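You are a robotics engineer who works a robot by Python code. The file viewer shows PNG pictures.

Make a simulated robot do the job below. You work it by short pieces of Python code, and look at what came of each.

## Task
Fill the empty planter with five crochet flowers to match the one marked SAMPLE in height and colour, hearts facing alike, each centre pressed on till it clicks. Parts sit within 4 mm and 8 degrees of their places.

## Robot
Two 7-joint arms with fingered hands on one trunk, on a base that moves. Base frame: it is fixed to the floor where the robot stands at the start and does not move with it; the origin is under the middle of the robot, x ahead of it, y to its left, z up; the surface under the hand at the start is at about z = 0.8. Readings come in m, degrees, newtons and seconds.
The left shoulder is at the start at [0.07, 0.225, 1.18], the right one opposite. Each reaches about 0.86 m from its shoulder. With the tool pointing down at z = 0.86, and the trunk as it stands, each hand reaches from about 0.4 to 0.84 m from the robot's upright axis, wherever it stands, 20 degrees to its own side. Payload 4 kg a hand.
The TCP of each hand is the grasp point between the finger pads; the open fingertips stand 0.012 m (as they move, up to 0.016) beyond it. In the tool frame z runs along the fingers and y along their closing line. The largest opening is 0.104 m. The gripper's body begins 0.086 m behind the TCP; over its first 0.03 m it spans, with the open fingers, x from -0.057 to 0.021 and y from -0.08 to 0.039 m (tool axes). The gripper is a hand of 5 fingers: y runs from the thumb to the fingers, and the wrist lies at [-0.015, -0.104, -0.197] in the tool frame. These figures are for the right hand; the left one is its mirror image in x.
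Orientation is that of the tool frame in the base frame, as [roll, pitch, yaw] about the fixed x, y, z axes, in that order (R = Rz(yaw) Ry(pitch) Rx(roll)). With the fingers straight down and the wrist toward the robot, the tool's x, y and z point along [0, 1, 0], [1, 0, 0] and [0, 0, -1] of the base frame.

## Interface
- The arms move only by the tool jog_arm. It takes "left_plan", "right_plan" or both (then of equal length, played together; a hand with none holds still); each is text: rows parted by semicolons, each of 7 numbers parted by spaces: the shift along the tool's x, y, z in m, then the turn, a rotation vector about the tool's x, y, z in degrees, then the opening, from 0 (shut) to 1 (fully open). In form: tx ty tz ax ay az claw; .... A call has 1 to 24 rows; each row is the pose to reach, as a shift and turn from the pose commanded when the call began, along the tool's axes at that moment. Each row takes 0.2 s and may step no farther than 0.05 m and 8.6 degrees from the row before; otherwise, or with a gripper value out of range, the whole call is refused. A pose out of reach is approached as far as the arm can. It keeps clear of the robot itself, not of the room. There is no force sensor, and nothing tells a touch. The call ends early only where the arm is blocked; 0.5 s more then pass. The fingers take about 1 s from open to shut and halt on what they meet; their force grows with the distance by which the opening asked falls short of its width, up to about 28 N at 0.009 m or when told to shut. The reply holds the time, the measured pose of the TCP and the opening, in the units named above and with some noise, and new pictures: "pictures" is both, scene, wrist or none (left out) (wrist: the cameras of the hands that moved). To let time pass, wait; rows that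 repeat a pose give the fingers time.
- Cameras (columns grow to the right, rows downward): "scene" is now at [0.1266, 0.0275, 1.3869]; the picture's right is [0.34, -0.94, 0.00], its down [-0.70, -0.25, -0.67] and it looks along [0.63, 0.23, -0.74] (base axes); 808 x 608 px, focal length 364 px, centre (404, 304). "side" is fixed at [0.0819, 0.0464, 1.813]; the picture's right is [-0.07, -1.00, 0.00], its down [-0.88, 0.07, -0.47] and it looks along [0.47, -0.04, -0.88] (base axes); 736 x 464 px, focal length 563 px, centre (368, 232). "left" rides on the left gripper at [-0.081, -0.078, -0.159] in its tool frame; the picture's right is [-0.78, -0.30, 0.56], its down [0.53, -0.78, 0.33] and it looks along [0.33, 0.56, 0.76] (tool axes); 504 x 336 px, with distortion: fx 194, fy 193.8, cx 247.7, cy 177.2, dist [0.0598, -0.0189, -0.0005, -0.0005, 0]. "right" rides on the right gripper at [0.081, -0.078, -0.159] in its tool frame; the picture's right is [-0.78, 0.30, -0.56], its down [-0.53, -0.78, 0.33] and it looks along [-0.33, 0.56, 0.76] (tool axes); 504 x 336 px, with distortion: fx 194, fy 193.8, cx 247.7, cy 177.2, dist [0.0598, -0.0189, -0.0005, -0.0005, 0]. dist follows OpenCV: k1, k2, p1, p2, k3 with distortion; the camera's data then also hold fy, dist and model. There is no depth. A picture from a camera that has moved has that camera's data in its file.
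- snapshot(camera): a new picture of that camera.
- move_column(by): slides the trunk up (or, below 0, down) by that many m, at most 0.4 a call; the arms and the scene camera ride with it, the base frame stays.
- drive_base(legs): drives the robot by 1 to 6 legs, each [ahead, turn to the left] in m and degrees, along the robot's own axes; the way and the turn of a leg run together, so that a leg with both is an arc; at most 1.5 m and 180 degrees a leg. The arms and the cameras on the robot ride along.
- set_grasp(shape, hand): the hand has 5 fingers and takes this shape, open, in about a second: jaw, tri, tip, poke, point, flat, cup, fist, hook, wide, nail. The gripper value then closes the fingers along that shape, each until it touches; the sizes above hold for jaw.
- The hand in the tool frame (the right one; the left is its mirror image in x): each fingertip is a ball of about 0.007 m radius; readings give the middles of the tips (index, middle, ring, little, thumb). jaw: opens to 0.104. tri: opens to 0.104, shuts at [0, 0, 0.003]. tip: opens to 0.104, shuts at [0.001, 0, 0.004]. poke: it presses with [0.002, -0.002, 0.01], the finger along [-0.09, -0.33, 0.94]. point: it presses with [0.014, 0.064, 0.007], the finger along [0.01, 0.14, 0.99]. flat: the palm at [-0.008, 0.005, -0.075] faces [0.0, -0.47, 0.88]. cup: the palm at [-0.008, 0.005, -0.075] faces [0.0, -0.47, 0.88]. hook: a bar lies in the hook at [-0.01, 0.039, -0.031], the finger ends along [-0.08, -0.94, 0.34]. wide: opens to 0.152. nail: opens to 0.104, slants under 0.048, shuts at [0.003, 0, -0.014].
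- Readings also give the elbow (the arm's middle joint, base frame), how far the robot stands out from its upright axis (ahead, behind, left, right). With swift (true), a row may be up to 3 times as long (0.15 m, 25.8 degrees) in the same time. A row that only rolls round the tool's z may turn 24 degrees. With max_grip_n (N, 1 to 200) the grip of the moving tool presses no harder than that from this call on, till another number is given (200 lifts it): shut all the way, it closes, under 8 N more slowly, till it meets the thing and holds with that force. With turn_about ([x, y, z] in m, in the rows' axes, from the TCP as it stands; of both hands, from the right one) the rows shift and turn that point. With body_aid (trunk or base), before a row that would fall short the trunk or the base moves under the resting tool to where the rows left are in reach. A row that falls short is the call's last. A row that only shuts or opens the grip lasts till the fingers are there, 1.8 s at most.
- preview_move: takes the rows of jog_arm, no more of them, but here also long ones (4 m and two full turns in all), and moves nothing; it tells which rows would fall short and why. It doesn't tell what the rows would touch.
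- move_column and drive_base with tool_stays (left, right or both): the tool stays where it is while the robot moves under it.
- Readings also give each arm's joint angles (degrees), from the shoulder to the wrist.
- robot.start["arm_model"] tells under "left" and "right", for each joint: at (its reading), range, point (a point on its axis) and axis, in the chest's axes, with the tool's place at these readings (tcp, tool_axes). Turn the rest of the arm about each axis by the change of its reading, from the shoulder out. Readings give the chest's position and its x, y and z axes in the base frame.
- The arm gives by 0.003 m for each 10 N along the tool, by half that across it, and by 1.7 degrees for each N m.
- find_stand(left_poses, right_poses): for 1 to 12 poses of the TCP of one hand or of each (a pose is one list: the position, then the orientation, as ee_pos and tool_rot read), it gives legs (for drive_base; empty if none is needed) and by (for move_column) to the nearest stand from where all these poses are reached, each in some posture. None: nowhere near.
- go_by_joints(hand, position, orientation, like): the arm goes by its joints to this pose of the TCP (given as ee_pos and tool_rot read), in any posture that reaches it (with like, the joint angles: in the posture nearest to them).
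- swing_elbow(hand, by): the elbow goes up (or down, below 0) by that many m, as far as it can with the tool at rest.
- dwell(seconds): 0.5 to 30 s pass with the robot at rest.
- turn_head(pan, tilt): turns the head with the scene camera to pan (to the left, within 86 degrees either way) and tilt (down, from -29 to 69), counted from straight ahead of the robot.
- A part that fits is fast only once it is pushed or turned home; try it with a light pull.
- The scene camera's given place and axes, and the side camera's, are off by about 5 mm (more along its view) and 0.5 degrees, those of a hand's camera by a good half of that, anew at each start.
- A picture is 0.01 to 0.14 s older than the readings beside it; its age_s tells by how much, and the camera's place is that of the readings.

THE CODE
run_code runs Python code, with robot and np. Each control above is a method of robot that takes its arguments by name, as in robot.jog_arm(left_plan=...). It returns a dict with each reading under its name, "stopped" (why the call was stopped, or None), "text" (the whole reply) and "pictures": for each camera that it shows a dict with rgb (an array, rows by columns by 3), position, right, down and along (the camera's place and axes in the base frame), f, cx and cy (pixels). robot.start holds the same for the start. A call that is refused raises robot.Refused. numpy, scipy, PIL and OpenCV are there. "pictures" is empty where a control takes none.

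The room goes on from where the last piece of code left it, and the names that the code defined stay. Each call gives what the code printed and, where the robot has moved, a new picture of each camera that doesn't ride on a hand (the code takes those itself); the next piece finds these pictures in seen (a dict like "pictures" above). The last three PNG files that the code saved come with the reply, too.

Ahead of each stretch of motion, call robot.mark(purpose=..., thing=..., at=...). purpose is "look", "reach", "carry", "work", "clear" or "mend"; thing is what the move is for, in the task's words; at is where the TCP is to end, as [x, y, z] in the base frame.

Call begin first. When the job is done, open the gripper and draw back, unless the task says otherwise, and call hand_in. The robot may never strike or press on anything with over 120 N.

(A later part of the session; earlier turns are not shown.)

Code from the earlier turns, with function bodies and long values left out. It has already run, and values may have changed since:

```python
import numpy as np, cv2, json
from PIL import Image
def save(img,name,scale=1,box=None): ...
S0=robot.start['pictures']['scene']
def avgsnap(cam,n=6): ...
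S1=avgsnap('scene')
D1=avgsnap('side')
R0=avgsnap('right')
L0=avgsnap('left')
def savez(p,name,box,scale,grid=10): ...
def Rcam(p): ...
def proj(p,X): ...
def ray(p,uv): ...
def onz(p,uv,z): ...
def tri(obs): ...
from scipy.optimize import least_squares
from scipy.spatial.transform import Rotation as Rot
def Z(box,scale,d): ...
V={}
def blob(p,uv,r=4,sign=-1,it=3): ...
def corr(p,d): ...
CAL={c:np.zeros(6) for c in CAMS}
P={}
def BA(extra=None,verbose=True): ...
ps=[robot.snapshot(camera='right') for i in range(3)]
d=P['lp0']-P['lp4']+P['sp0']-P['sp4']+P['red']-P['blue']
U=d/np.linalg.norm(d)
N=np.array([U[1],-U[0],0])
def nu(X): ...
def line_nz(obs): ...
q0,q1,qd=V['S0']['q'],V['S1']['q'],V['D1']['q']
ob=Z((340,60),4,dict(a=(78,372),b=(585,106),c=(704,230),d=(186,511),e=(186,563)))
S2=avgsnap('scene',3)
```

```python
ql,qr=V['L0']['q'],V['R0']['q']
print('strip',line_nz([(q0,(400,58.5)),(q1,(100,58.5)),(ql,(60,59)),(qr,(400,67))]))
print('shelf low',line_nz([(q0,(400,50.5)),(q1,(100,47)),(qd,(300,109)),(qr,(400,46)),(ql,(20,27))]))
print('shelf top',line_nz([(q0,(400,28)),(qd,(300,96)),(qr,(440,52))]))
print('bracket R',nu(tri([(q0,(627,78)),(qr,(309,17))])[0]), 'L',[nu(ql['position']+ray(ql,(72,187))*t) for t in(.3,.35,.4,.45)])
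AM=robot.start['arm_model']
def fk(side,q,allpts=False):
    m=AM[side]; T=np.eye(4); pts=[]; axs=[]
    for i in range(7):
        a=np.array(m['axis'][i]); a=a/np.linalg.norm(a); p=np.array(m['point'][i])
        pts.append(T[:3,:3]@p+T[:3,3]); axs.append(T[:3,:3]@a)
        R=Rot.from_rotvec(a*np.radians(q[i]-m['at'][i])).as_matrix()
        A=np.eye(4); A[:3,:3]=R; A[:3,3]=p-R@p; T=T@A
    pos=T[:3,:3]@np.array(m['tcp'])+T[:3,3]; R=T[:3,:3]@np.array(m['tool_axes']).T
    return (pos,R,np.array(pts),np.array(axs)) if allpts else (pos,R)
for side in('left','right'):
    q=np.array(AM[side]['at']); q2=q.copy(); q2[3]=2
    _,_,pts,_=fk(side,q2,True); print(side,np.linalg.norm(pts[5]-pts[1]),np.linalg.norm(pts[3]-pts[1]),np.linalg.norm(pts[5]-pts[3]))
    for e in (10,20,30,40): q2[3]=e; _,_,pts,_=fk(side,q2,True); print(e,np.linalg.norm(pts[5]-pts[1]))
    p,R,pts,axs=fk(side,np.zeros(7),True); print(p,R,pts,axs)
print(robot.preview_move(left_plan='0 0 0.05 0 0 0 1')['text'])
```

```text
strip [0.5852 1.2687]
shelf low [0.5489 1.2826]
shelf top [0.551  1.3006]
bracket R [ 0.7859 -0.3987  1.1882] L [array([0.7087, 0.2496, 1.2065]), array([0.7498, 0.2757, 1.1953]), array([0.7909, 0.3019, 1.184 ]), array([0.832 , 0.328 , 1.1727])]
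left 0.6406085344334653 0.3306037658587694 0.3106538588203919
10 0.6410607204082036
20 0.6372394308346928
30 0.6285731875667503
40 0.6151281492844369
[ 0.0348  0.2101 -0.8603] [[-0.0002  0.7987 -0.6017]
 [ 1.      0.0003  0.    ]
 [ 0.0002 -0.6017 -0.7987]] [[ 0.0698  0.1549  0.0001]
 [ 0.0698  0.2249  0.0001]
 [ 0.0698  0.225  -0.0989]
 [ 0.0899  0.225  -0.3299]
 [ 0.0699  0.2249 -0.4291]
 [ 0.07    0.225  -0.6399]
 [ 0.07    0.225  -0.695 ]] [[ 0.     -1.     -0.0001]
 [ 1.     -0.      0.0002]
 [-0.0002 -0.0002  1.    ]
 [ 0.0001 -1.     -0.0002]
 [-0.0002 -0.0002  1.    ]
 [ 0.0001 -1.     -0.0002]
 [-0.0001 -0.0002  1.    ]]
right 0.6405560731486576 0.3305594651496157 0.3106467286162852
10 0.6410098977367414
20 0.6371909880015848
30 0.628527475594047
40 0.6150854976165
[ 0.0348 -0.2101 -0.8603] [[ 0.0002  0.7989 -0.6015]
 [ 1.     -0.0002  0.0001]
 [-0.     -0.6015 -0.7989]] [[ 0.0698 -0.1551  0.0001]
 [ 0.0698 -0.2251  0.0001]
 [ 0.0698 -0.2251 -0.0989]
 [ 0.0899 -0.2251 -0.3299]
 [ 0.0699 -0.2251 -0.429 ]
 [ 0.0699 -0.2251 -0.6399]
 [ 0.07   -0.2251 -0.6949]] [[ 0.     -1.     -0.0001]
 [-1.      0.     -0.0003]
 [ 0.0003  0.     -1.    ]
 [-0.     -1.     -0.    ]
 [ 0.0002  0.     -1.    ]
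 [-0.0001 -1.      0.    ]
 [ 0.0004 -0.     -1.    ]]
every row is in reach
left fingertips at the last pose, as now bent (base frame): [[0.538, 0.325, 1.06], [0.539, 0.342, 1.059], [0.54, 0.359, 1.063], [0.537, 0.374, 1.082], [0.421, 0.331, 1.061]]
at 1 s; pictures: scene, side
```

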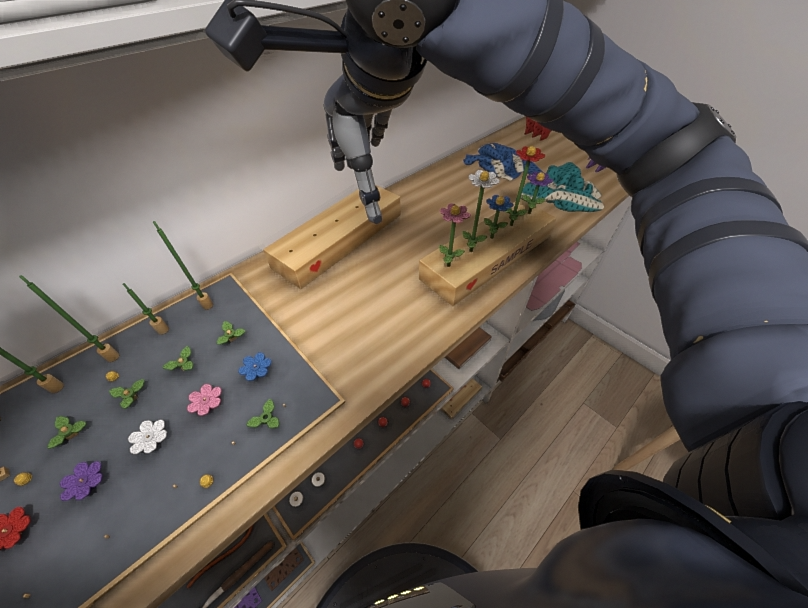

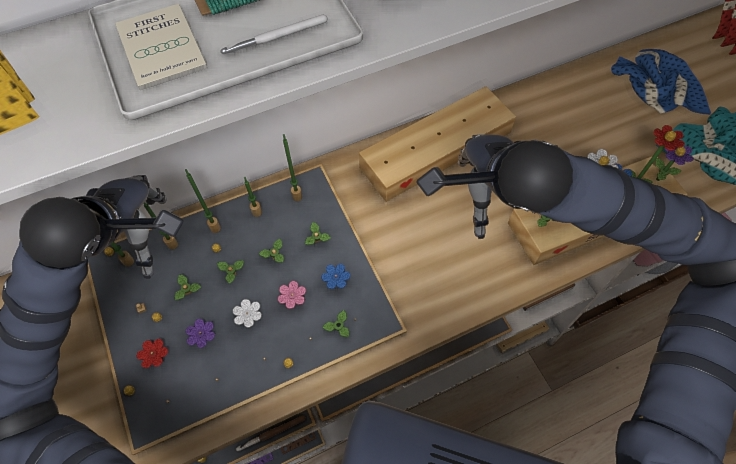

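```python
ZZ=np.array([0,0,1.])
def W(n,u,z): return n*N+u*U+z*ZZ
print('c0',nu(onz(qd,Z((80,120),4,dict(a=(116,525)))['a'],.812)))
TAB=np.degrees(np.arctan2(N[1],N[0]))
def ori(side,yaw,tilt):
    # yaw: azimuth of tool y (deg, left of bench normal); tilt about y, camera side going up
    a=np.radians(TAB+yaw); y=np.array([np.cos(a),np.sin(a),0]); z=-ZZ; x=np.cross(y,z)
    R=np.stack([x,y,z],1)
    return R@Rot.from_euler('y',(-tilt if side=='left' else tilt),degrees=True).as_matrix()
for side in('left','right'):
    R=ori(side,0,25); c=np.array([-.081 if side=='left' else .081,-.078,-.159]); print(side,'cam',nu(R@c),'wrist',nu(R@np.array([.015 if side=='left' else -.015,-.104,-.197])))
def ik(side,pos,R,chest,q0=None,wel=0.0):
    cp,hd=chest; Rc=Rot.from_euler('z',hd,degrees=True).as_matrix()
    p=Rc.T@(pos-cp); Rr=Rc.T@R; lo,hi=np.array(AM[side]['range']).T
    q0=np.array(AM[side]['at']) if q0 is None else np.array(q0); q0=np.clip(q0,lo+1,hi-1)
    def f(q):
        a,B=fk(side,q); return np.r_[(a-p)*1000,np.degrees(Rot.from_matrix(B.T@Rr).as_rotvec())*3,(q-q0)*.002,((q-(lo+hi)/2)/((hi-lo)/2))**5*.5]
    s=least_squares(f,q0,bounds=(lo,hi)); a,B,pts,_=fk(side,s.x,True)
    return s.x,np.linalg.norm(a-p),nu(Rc@pts[3]+cp),nu(Rc@pts[5]+cp)
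for dz,fw in((-.05,.03),):
    ch=(W(fw,0,1.179+dz),TAB)
    for nm,pt,yaw in [('st4',W(.73,-.107,1.04),20),('st2',W(.73,.073,1.04),35),('st1',W(.73,.164,1.0),40),('st0',W(.73,.254,.95),45),('c0',W(.77,.27,.812),60),('c4',W(.405,.037,.812),0),('c3',W(.476,.31,.812),45),('ll',W(.43,-.074,.812),0),('red',W(.52,.254,.825),45),('blue',W(.52,-.107,.825),10)]:
        q,e,el,wr=ik('left',pt,ori('left',yaw,25),ch); print(nm,q.round(),round(e,4),el,wr)
    for nm,pt,yaw in [('st0',W(.73,.254,.90),-30),('st1',W(.73,.164,.92),-55),('st2',W(.73,.073,.95),-60),('st4',W(.73,-.107,.95),-70),('h0',W(.70,-.3,.95),-80),('h2',W(.72,-.435,.92),-80),('h4',W(.738,-.569,.92),-85)]:
        q,e,el,wr=ik('right',pt,ori('right',yaw,68),ch,q0=[40,20,-20,60,0,0,0]); print(nm,q.round(),round(e,4),el,wr)
```

```text
c0 [0.7668 0.2835 0.812 ]
left cam [-0.078  -0.0062  0.1783] wrist [-0.104   0.0969  0.1722]
right cam [-0.078   0.0062  0.1783] wrist [-0.104  -0.0969  0.1722]
st4 [ 88.  -2. -69.  59.  45. -78.  86.] 0.0 [0.4289 0.1938 1.126 ] [ 0.5986 -0.0517  1.2124]
st2 [ 85.  21. -67.  81.  44. -87.  95.] 0.0 [0.4135 0.3277 1.1102] [0.5888 0.0925 1.2124]
st1 [ 75.  31. -60.  87.  38. -87.  92.] 0.0 [0.3845 0.3804 1.0655] [0.5876 0.1711 1.1724]
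st0 [ 61.  36. -46.  88.  31. -84.  85.] 0.0 [0.3468 0.4091 1.0092] [0.5876 0.2486 1.1224]
c0 [ 48.  20. -34.  68.   4. -75.  90.] 0.0 [0.3443 0.3274 0.9316] [0.6338 0.228  0.9844]
c4 [ 14.  33. -48. 139.  11. -82.  71.] 0.0 [0.1818 0.3901 0.8547] [0.3005 0.1339 0.9844]
c3 [-10.  40.  -1. 134.  13. -81.  79.] 0.0 [0.0737 0.4359 0.876 ] [0.3336 0.3047 0.9844]
ll [ 27.  15. -62. 124.   5. -88.  79.] 0.0 [0.2566 0.2923 0.846 ] [0.3255 0.0229 0.9844]
red [ 14.  49. -29. 130.  13. -87.  98.] 0.0 [0.1716 0.4659 0.9145] [0.3776 0.2486 0.9974]
blue [ 43.   8. -66. 106.   9. -87.  91.] 0.0 [0.3297 0.2544 0.8933] [ 0.4002 -0.0297  0.9974]
st0 [ 57. -17. -65.  47. -17. -40. 142.] 0.0 [ 0.3644 -0.1095  0.9682] [0.5452 0.143  0.9599]
st1 [ 53. -15. -61.  60. -28. -70. 149.] 0.0 [ 0.3554 -0.1226  0.9463] [0.5156 0.1415 0.9799]
st2 [ 45.  -8. -49.  78. -32. -74. 136.] 0.0 [ 0.3391 -0.1663  0.9087] [0.5145 0.0692 1.0099]
st4 [ 31.  -0. -27.  96. -37. -71. 120.] 0.0 [ 0.2864 -0.2137  0.8565] [ 0.5171 -0.0733  1.01  ]
h0 [ 22.   3.  -2. 107. -30. -64. 104.] 0.0 [ 0.2423 -0.2442  0.8315] [ 0.4962 -0.2298  1.01  ]
h2 [ 25.   6.  19.  95. -13. -48.  85.] 0.0 [ 0.2575 -0.2633  0.8411] [ 0.5162 -0.3648  0.98  ]
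h4 [ 38.  10.  36.  75.  -6. -39.  66.] 0.0 [ 0.3133 -0.2923  0.8858] [ 0.5411 -0.4813  0.98  ]
at 1 s; pictures: none, as the robot has not moved
```

```python
robot.mark(purpose='reach',thing='crochet flower parts on the mat',at=[0.36,0.48,1.113])
r=robot.drive_base(legs=[[0.03,20.6]]); print(r['text'])
r=robot.turn_head(pan=-4,tilt=42)
r=robot.set_grasp(shape='tip',hand='left'); print(r['text'])
S3=avgsnap('scene',4); L1=avgsnap('left',4); R1=avgsnap('right',4); D2=avgsnap('side',4)
print(L1['position'],R1['position'],S3['position'])
savez(L1,'a.png',(0,0,504,336),3,20); savez(R1,'b.png',(0,0,504,336),3,20)
```

```text
time: 3.1
left_ee_pos: [0.362, 0.4834, 1.1122]
left_tool_rot: [-180.0, 0.0, 110.8]
left_finger_gap: 0.104
left_shape: jaw
left_fingertips: [[-0.0055, 0.0583, 0.0034], [0.0113, 0.059, 0.0043], [0.0285, 0.06, 0.0011], [0.0435, 0.0571, -0.0193], [0.0003, -0.059, 0.0022]]
left_joint angles: [51.5, 54.1, -11.1, 120.2, 61.6, -111.6, 33.0]
left_elbow: [0.079, 0.5445, 1.0718]
right_ee_pos: [0.5357, 0.0572, 1.146]
right_tool_rot: [180.0, 0.1, 110.6]
right_finger_gap: 0.1032
right_shape: jaw
right_fingertips: [[0.0062, 0.0579, 0.0035], [-0.0113, 0.0592, 0.0043], [-0.028, 0.0586, -0.0005], [-0.0432, 0.057, -0.0182], [0.0001, -0.0581, 0.0023]]
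right_joint angles: [91.4, 37.5, -59.4, 117.3, -112.3, 108.0, -111.3]
right_elbow: [0.4952, -0.2597, 1.195]
trunk travel left (down, up): [-0.675, 0.265]
robot x, y, heading: [0.0299, 0.0075, 20.7]
stands out: [0.569, 0.27, 0.57, 0.489]
chest position: [0.0298, 0.0044, 1.18]
chest axes: [[0.9359, 0.3523, 0.0], [-0.3523, 0.9359, 0.0009], [0.0003, -0.0008, 1.0]]
head pan, tilt: [-22.0, 50.0]
time: 5.3
left_ee_pos: [0.362, 0.4857, 1.1117]
left_tool_rot: [-179.9, 0.0, 110.8]
left_finger_gap: 0.0978
left_shape: tip
left_fingertips: [[-0.0006, 0.0575, 0.0027], [0.0096, -0.0042, -0.0437], [0.025, -0.0072, -0.0507], [0.0358, -0.0093, -0.0545], [0.0003, -0.059, 0.0022]]
left_joint angles: [51.5, 54.1, -11.1, 120.2, 61.6, -111.6, 33.0]
left_elbow: [0.079, 0.5445, 1.0718]
right_ee_pos: [0.5366, 0.0607, 1.1452]
right_tool_rot: [180.0, 0.1, 110.6]
right_finger_gap: 0.1032
right_shape: jaw
right_fingertips: [[0.0062, 0.0579, 0.0035], [-0.0113, 0.0592, 0.0043], [-0.028, 0.0586, -0.0005], [-0.0432, 0.057, -0.0182], [0.0001, -0.0581, 0.0023]]
right_joint angles: [91.4, 37.5, -59.4, 117.3, -112.3, 108.0, -111.3]
right_elbow: [0.4952, -0.2597, 1.195]
trunk travel left (down, up): [-0.675, 0.265]
robot x, y, heading: [0.0299, 0.0075, 20.7]
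stands out: [0.569, 0.27, 0.571, 0.488]
chest position: [0.0298, 0.0055, 1.1802]
chest axes: [[0.9361, 0.3519, -0.0001], [-0.3519, 0.9361, 0.0], [0.0001, 0.0001, 1.0]]
head pan, tilt: [-4.1, 42.1]
[0.3183 0.3813 1.2722] [0.4339 0.1077 1.3033] [0.159  0.0475 1.3958]
at 8 s; pictures: scene, side, a.png, b.png
```

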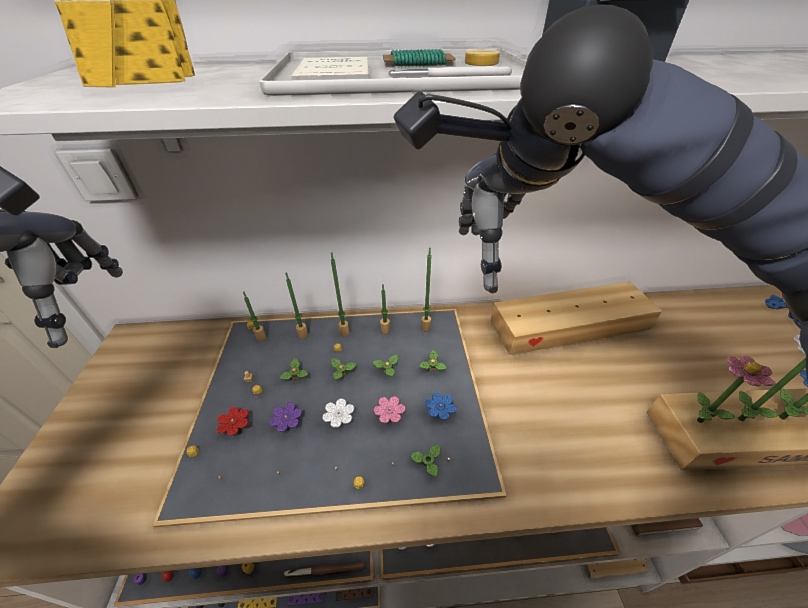

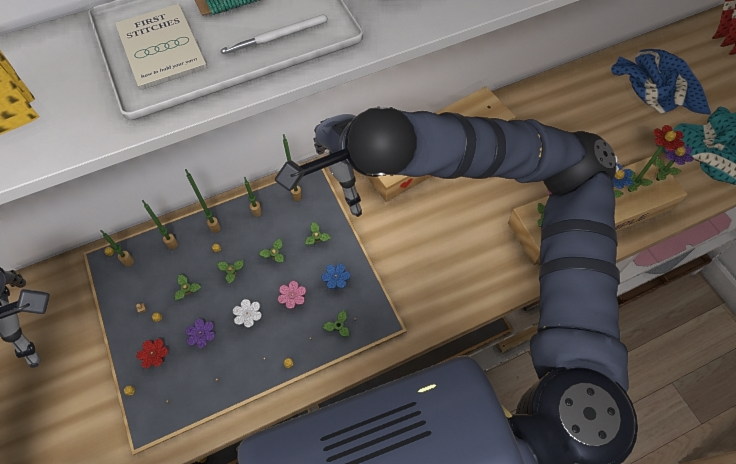

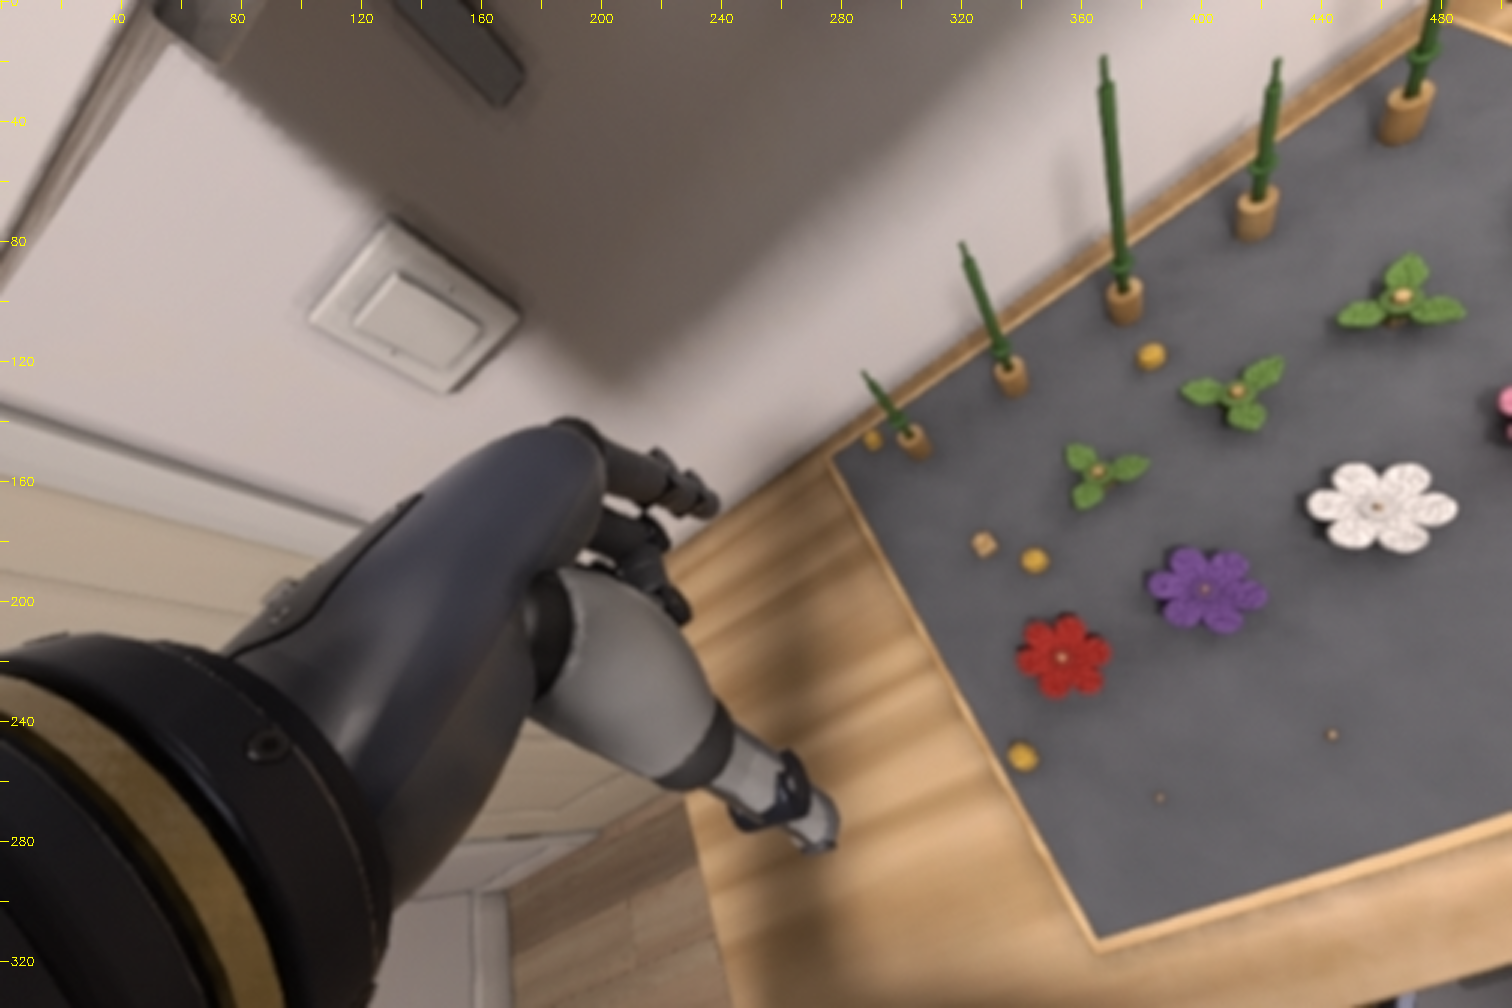

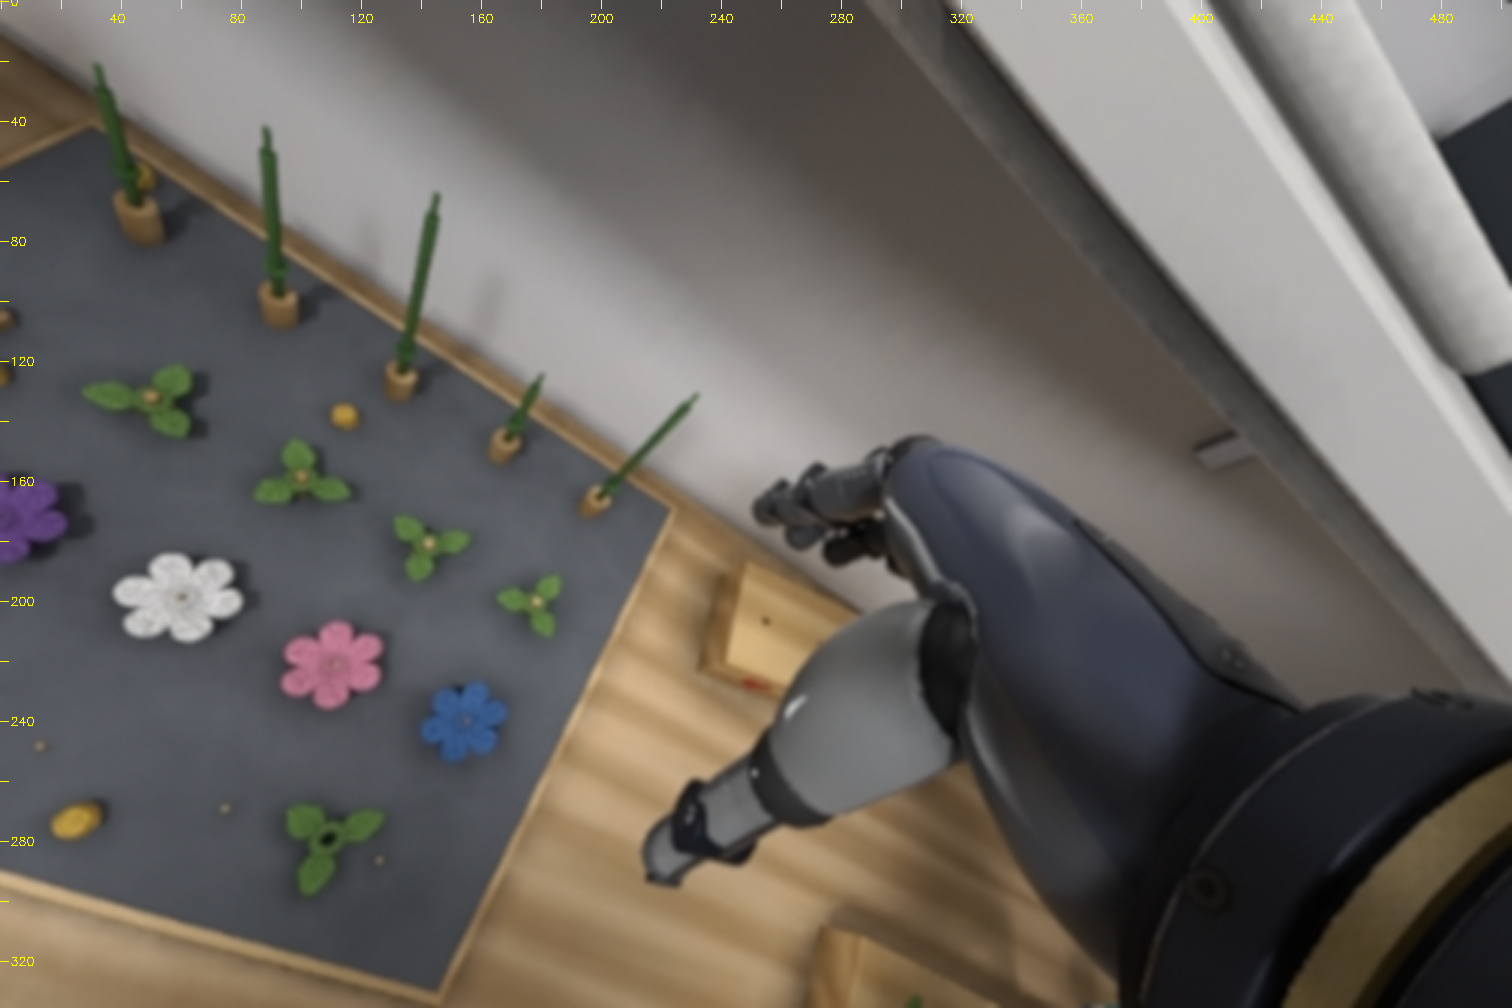

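```python
def cq(p,cam): return corr(p,CAL[cam])
def feat(p,kind):
    a=p['rgb'].astype(float); R_,G_,B_=a[...,0],a[...,1],a[...,2]
    if kind=='yellow': return (R_+G_)/2-B_
    if kind=='red': return R_-B_*0-0*G_
    if kind=='dark': return -a.mean(2)
    if kind=='bright': return a.mean(2)
    if kind=='G': return G_
    if kind=='green': return G_-(R_+B_)/2
def spot(p,uv,kind,r=4,th=.4,it=3):
    g=feat(p,kind); uv=np.array(uv,float); H,Wd=g.shape
    for i in range(it):
        x0,y0=int(round(uv[0])),int(round(uv[1]))
        if x0-r<0 or y0-r<0 or x0+r>=Wd or y0+r>=H: return None,0
        w=g[y0-r:y0+r+1,x0-r:x0+r+1]; bg=np.median(np.r_[w[0],w[-1],w[:,0],w[:,-1]])
        yy,xx=np.mgrid[y0-r:y0+r+1,x0-r:x0+r+1]
        d=(w-bg)*(np.hypot(xx-uv[0],yy-uv[1])<=r+.3); m=d.max(); d=np.clip(d-th*m,0,.35*m if kind=='yellow' else None)
        if d.sum()<=0: return None,0
        uv=np.array([(d*xx).sum(),(d*yy).sum()])/d.sum()
    return uv,m
def kindof(k):
    if k[:2]=='lp': return ('red',.004,35) if k!='lp0' else None
    if k[:2]=='sp': return ('red',.0025,20)
    if k[0]=='c': return ('yellow',.008,30)
    if k[0]=='h': return ('dark',.004,20)
    if k=='ll': return ('dark',.005,12)
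    if k in('red','purple'): return ('G',.002,20)
    if k=='blue': return ('red',.002,20)
    if k=='white': return ('dark',.002,20)
    return None
GONE=set()
def addview(name,cam,p,skip=(),tol=2.5,show=None):
    q=cq(p,cam); obs={}
    for k,X in P.items():
        kd=kindof(k)
        if not kd or k in skip or k in GONE: continue
        dep=(X-q['position'])@q['along']
        if dep<.05: continue
        uv=proj(q,X); r=int(np.ceil(kd[1]*q['f']/dep*1.3+1.5))
        u,m=spot(p,uv,kd[0],r)
        if u is not None and m>kd[2] and np.linalg.norm(u-uv)<tol: obs[k]=u
    V[name]=dict(cam=cam,p=p,obs=obs); print(name,{k:(u-proj(q,P[k])).round(1).tolist() for k,u in obs.items()})
P['c0']=W(.7668,.2835,.812)
# redo old spots the same way
for n in list(V):
    old=V[n]; addview(n,old['cam'],old['p'],skip=['c0'],tol=1.5)
    new=V[n]['obs']; V[n]['obs']={**old['obs'],**{k:u for k,u in new.items() if k in old['obs']}}
addview('S3','scene',S3,skip=['c0']); addview('L1','left',L1); addview('R1','right',R1,skip=['c0']); addview('D2','side',D2)
V['L1']['obs'].update(Z((0,0),3,dict(st0=(864,372),st1=(962,243),st2=(1103,57),st3=(1277,59))))
V['R1']['obs'].update(Z((0,0),3,dict(st0=(97,64),st1=(266,127),st2=(436,194),st3=(542,374),st4=(697,395))))
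s=BA()
for k,v in P.items(): print(k,nu(v))
```

```text
S0 {'blue': [0.2, -0.5], 'c1': [-0.0, -0.2], 'c2': [-0.1, -0.2], 'c3': [0.0, -0.4], 'c4': [0.0, -0.5], 'h0': [0.0, -0.2], 'h1': [0.0, -0.2], 'h2': [0.0, -0.3], 'h3': [0.1, -0.2], 'h4': [-0.2, -0.3], 'lp1': [0.0, -0.3], 'lp2': [0.0, -0.1], 'lp3': [0.2, -0.5], 'lp4': [0.1, -0.3], 'purple': [0.2, -0.8], 'red': [-0.3, -0.3], 'sp1': [-0.2, -0.3], 'sp2': [-0.1, -0.3], 'sp3': [0.3, -0.4], 'sp4': [0.0, -0.4], 'white': [0.3, 0.3]}
S1 {'blue': [0.0, -0.3], 'c1': [-0.1, 0.0], 'c2': [-0.9, 0.1], 'c4': [-0.3, -0.1], 'h0': [0.0, 0.1], 'h1': [0.1, 0.1], 'h2': [-0.1, 0.3], 'h3': [-0.1, 0.2], 'll': [0.3, 0.2], 'lp1': [-0.5, 0.0], 'lp2': [-0.4, -0.0], 'lp3': [0.1, -0.1], 'lp4': [0.2, 0.1], 'purple': [-0.8, 0.2], 'sp1': [-0.7, -0.0], 'sp2': [-0.2, 0.1], 'sp3': [-0.1, 0.1], 'sp4': [-0.2, -0.2], 'white': [0.6, 0.3]}
D1 {'blue': [0.2, -0.4], 'c1': [0.2, 0.2], 'c2': [0.1, 0.1], 'c3': [-0.1, -0.3], 'c4': [0.3, 0.1], 'h0': [0.1, 0.1], 'h1': [0.0, 0.0], 'h2': [0.2, -0.0], 'h3': [-0.1, -0.2], 'h4': [0.2, 0.0], 'll': [0.1, 0.0], 'lp1': [0.1, -0.1], 'lp2': [0.4, 0.2], 'lp3': [0.2, 0.0], 'lp4': [0.2, 0.0], 'purple': [0.0, -0.3], 'red': [0.1, -0.1], 'sp0': [0.1, -0.3], 'sp1': [0.2, -0.1], 'sp2': [0.2, -0.1], 'sp3': [0.1, 0.1], 'sp4': [0.3, 0.2], 'white': [0.1, 0.2]}
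L0 {'blue': [0.1, -0.1], 'c1': [0.1, 0.1], 'c2': [-0.0, 0.0], 'c4': [0.4, 0.1], 'h0': [-0.1, 0.0], 'h1': [-0.1, 0.1], 'll': [0.3, -0.1], 'lp1': [0.1, 0.2], 'lp2': [0.1, -0.1], 'lp3': [0.1, -0.3], 'lp4': [-0.1, -0.2], 'purple': [-0.1, -0.0], 'red': [0.1, 0.2], 'sp1': [0.0, 0.1], 'sp2': [0.1, 0.0], 'sp3': [0.1, -0.1], 'white': [-0.0, 0.1]}
R0 {'blue': [0.1, 0.2], 'h0': [-0.0, -0.0], 'h1': [-0.1, 0.0], 'h2': [0.0, 0.2], 'h3': [-0.0, 0.2], 'll': [0.2, 0.2], 'lp3': [0.2, 0.3], 'lp4': [-0.0, 0.2], 'sp4': [0.2, 0.1]}
S3 {'blue': [0.2, -0.4], 'c1': [-0.1, -0.1], 'c2': [-0.2, -0.2], 'c3': [-0.5, -0.2], 'c4': [-0.0, -0.4], 'h0': [0.1, -0.2], 'h1': [-0.0, -0.3], 'h2': [-0.0, -0.4], 'h3': [-0.2, -0.3], 'h4': [0.1, -0.1], 'll': [-0.1, 0.1], 'lp1': [-0.2, -0.3], 'lp2': [-0.0, -0.1], 'lp3': [0.1, -0.4], 'lp4': [0.1, -0.2], 'purple': [-0.1, -0.1], 'red': [-0.5, -0.3], 'sp0': [-0.6, -0.8], 'sp1': [-0.3, -0.3], 'sp2': [-0.1, -0.2], 'sp3': [0.0, -0.2], 'sp4': [0.1, -0.4], 'white': [0.2, 0.4]}
L1 {'c1': [0.6, -0.5], 'c2': [0.3, -0.2], 'c3': [0.0, -0.1], 'lp1': [0.5, -0.6], 'lp2': [1.1, -0.7], 'lp3': [0.6, -1.0], 'purple': [0.4, -0.4], 'red': [1.1, 0.4], 'sp0': [0.7, -0.0], 'sp1': [1.5, -0.2], 'white': [0.1, -0.3], 'c0': [-1.0, -1.4]}
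R1 {'blue': [1.1, 0.1], 'c1': [0.1, 0.6], 'c4': [1.0, 0.8], 'h0': [0.3, -0.2], 'll': [0.9, 0.3], 'lp1': [0.1, 0.8], 'lp2': [0.2, 0.6], 'lp3': [0.7, 0.2], 'lp4': [0.6, 0.2], 'sp2': [0.9, 0.8], 'sp3': [1.2, 0.4], 'sp4': [0.9, 0.1], 'white': [1.1, 0.8]}
D2 {'blue': [0.2, -0.4], 'c1': [0.2, 0.2], 'c2': [0.1, 0.1], 'c3': [-0.1, 0.1], 'c4': [0.3, 0.1], 'h4': [0.2, 0.0], 'll': [0.2, 0.2], 'lp1': [0.1, -0.1], 'lp2': [0.3, 0.2], 'lp3': [0.2, 0.0], 'lp4': [0.2, 0.1], 'purple': [0.0, -0.3], 'red': [0.1, -0.1], 'sp0': [-0.4, -0.2], 'sp1': [0.2, -0.1], 'sp2': [0.2, -0.1], 'sp3': [0.1, 0.1], 'sp4': [0.1, -0.3], 'white': [0.1, 0.2], 'c0': [0.1, -0.1]}
scene [5.4747 2.373  3.6477] [0.1698 0.0063 0.3639]
side [ 1.0807  1.3664 -6.7106] [ 0.2128 -0.4778 -0.0656]
left [ 1.4077  1.0356 -4.6598] [0.0233 0.2444 0.2132]
right [-0.701  -3.5243  0.1487] [ 0.2774 -0.1187  0.2483]
S0 rms 0.22 {} [ 0.0935 -0.0237 -0.1447] [-0.0041  0.0021  0.0112]
S1 rms 0.21 {} [-0.1612 -0.0231 -0.0453] [ 0.0131 -0.0146 -0.0085]
D1 rms 0.28 {'m2': np.float64(1.1)} [-0.0497 -0.0319 -0.0541] [-0.0011 -0.0017 -0.0014]
L0 rms 0.21 {} [-0.0456 -0.0104 -0.4785] [-0.005   0.0002 -0.0395]
R0 rms 0.23 {} [ 0.0743 -0.0026  0.2166] [ 0.0206  0.0142 -0.0368]
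S3 rms 0.15 {} [0.138  0.0827 0.211 ] [-0.0055  0.0126  0.0041]
L1 rms 0.3 {'c0': np.float64(1.0)} [0.1296 0.0732 0.3966] [0.0062 0.0114 0.0524]
R1 rms 0.19 {} [-0.1181 -0.1649 -0.2142] [-0.0075 -0.0205  0.0512]
D2 rms 0.18 {} [0.0666 0.053  0.0232] [ 0.0053 -0.0067  0.    ]
blue [ 0.52   -0.1068  0.8284]
c1 [0.6825 0.0855 0.8146]
c2 [0.589  0.2311 0.8146]
c3 [0.4753 0.3101 0.8146]
c4 [0.4041 0.0368 0.8144]
h0 [ 0.7005 -0.2986  0.8592]
h1 [ 0.7103 -0.3663  0.8587]
h2 [ 0.7196 -0.4334  0.859 ]
h3 [ 0.7288 -0.5009  0.8589]
h4 [ 0.7389 -0.5682  0.859 ]
ll [ 0.4313 -0.0739  0.8157]
lp0 [0.619  0.2539 0.8282]
lp1 [0.619  0.1637 0.8292]
lp2 [0.6194 0.0736 0.829 ]
lp3 [ 0.6196 -0.0165  0.829 ]
lp4 [ 0.6197 -0.1064  0.8288]
m1 [ 0.7833 -0.1797  0.8057]
m2 [ 0.377  -0.1806  0.8059]
m3 [0.374  0.3259 0.8105]
pink [ 0.5196 -0.016   0.8274]
purple [0.5192 0.1632 0.8287]
red [0.5189 0.2533 0.8283]
sp0 [0.4288 0.2531 0.8136]
sp1 [0.4291 0.1634 0.8144]
sp2 [0.4295 0.0734 0.8142]
sp3 [ 0.4297 -0.0166  0.814 ]
sp4 [ 0.4297 -0.1069  0.815 ]
st1 [0.7289 0.1636 0.9797]
st2 [0.7295 0.0739 1.0192]
st3 [ 0.7301 -0.016   0.939 ]
st4 [ 0.7293 -0.106   1.0197]
white [0.5206 0.0731 0.8245]
c0 [0.7644 0.2822 0.8182]
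st0 [0.7286 0.2533 0.9397]
at 8 s; pictures: none, as the robot has not moved
```

```python
LOG=[]
def rotR(e): return Rot.from_euler('xyz',e,degrees=True).as_matrix()
for i in range(5):
    r=robot.dwell(seconds=0.5); a=robot.snapshot(camera='left')['pictures']['left']; b=robot.snapshot(camera='right')['pictures']['right']
    LOG.append((r,a,b)); print(r['left_ee_pos'],r['left_tool_rot'],a['position'],a['along'],'|',r['right_ee_pos'],b['position'],b['along'],r['robot x, y, heading'])
for side,j in(('left',1),('right',2)):
    ms=[rotR(l[0][side+'_tool_rot']).T@(l[j]['position']-np.array(l[0][side+'_ee_pos'])) for l in LOG]
    print(side,np.mean(ms,0),np.std(ms,0)); print(np.mean([Rcam(l[j])@rotR(l[0][side+'_tool_rot']) for l in LOG],0))
```

```text
[0.3621, 0.4857, 1.1117] [-179.9, 0.0, 110.7] [0.3183 0.3813 1.2722] [ 0.4017  0.5093 -0.7611] | [0.5366, 0.0607, 1.1452] [0.434  0.1078 1.3033] [ 0.638  -0.1166 -0.7612] [0.0299, 0.0075, 20.7]
[0.3621, 0.4857, 1.1117] [-179.9, 0.0, 110.7] [0.3183 0.3813 1.2722] [ 0.4017  0.5093 -0.7611] | [0.5366, 0.0608, 1.1452] [0.4339 0.1077 1.3033] [ 0.638  -0.1166 -0.7612] [0.0299, 0.0075, 20.7]
[0.3621, 0.4857, 1.1117] [-179.9, 0.0, 110.7] [0.3183 0.3813 1.2722] [ 0.4017  0.5093 -0.7611] | [0.5366, 0.0608, 1.1452] [0.4339 0.1077 1.3033] [ 0.638  -0.1166 -0.7612] [0.0299, 0.0075, 20.7]
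[0.3621, 0.4857, 1.1117] [-179.9, 0.0, 110.7] [0.3183 0.3813 1.2722] [ 0.4017  0.5093 -0.7611] | [0.5366, 0.0608, 1.1452] [0.4339 0.1077 1.3033] [ 0.638  -0.1166 -0.7612] [0.0299, 0.0075, 20.7]
[0.3621, 0.4857, 1.1117] [-179.9, 0.0, 110.7] [0.3183 0.3814 1.2722] [ 0.4017  0.5093 -0.7611] | [0.5366, 0.0608, 1.1452] [0.4339 0.1078 1.3033] [ 0.638  -0.1165 -0.7612] [0.0299, 0.0075, 20.7]
left [-0.0822 -0.0781 -0.1604] [0. 0. 0.]
[[-0.7769 -0.2935  0.557 ]
 [ 0.5334 -0.7769  0.3347]
 [ 0.3345  0.5571  0.7601]]
right [ 0.0798 -0.0796 -0.1582] [0.0001 0.0001 0.    ]
[[-0.7764  0.2973 -0.5557]
 [-0.5355 -0.7761  0.333 ]
 [-0.3322  0.5562  0.7618]]
at 13 s; pictures: scene, side
```

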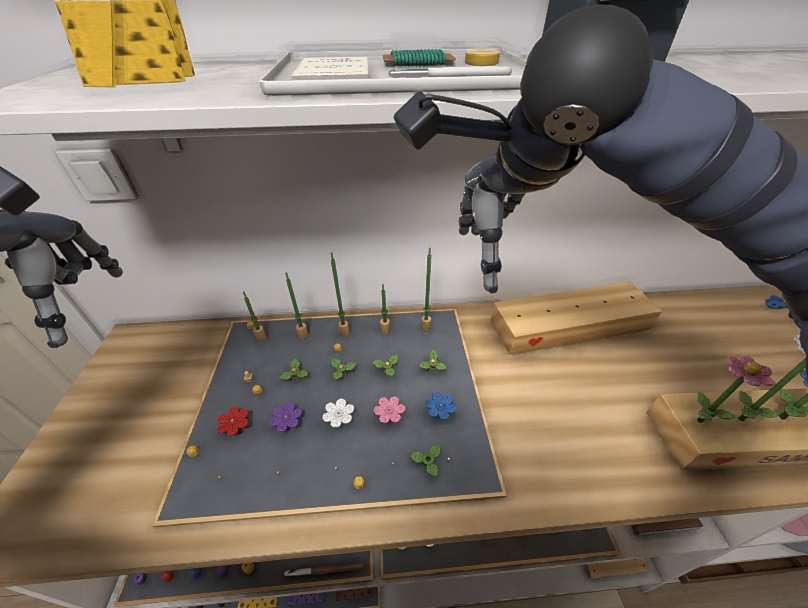

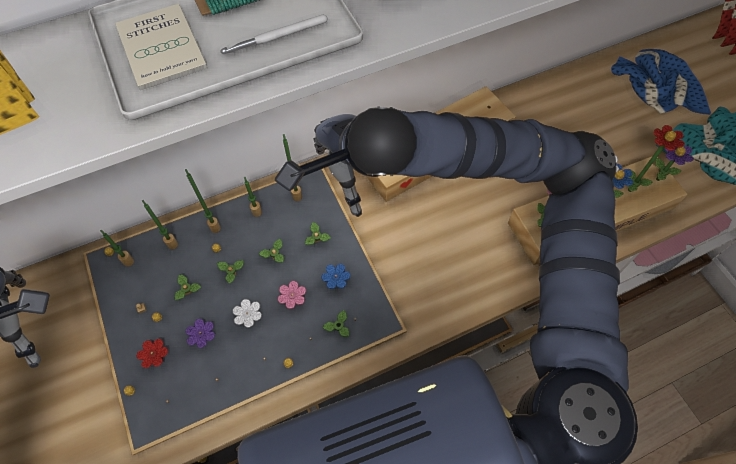

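```python
def rect(q,c,half=.04,res=.0002,z=None):
    # plan view: up = +N, left = +U
    n=int(2*half/res); g=(np.arange(n)-(n-1)/2)*res
    c=np.array(c,float).copy()
    if z is not None: c[2]=z
    X=c[None,None]+(-g)[:,None,None]*N+(-g)[None,:,None]*U
    uv=proj(q,X.reshape(-1,3)).reshape(n,n,2).astype(np.float32)
    return cv2.remap(q['rgb'],uv[...,0],uv[...,1],cv2.INTER_CUBIC)
def deco(a,res,rs=(.01,.02,.03),txt=None):
    a=a.copy(); n=a.shape[0]; c=int((n-1)/2*16)
    for r in rs: cv2.circle(a,(c,c),int(r/res*16),(255,255,0),1,cv2.LINE_AA,4)
    cv2.drawMarker(a,(n//2,n//2),(255,0,255),cv2.MARKER_CROSS,9,1)
    if txt: cv2.putText(a,txt,(4,14),0,.45,(255,255,255),1)
    return a
def sheet(rows,name): Image.fromarray(np.vstack([np.hstack(r) for r in rows])).save(name)
res=.00025
sheet([[deco(rect(V[n]['q'],P[k],.038,res,z=.824 if k!='ll' else .812),res,txt=n+k) for k in('lp1','lp2','lp3','lp4','ll')] for n in('D2','S3','R1','L0')],'a.png')
sheet([[deco(rect(V[n]['q'],P[k],.038,res,z=.829),res,txt=n+k) for k in('red','purple','white','pink','blue')] for n in('D2','S3','R1','L0')],'b.png')
SB=[onz(V['S1']['q'],u,.859) for u in Z((410,135),7,dict(b0=(270,915),b1=(428,810),b2=(574,716),b3=(711,628),b4=(837,545))).values()]
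hs=[.989,1.029,.949,1.029,.949]
sheet([[deco(rect(V['S1']['q'],b,.038,res,z=.891),res) for b in SB],[deco(rect(V['S1']['q'],b,.038,res,z=h),res) for b,h in zip(SB,hs)],[deco(rect(V['S3']['q'],b,.038,res,z=.891),res) for b in SB],[deco(rect(V['D1']['q'],b,.038,res,z=h),res) for b,h in zip(SB,hs)]],'c.png')
```

```text
at 13 s; pictures: a.png, b.png, c.png
```

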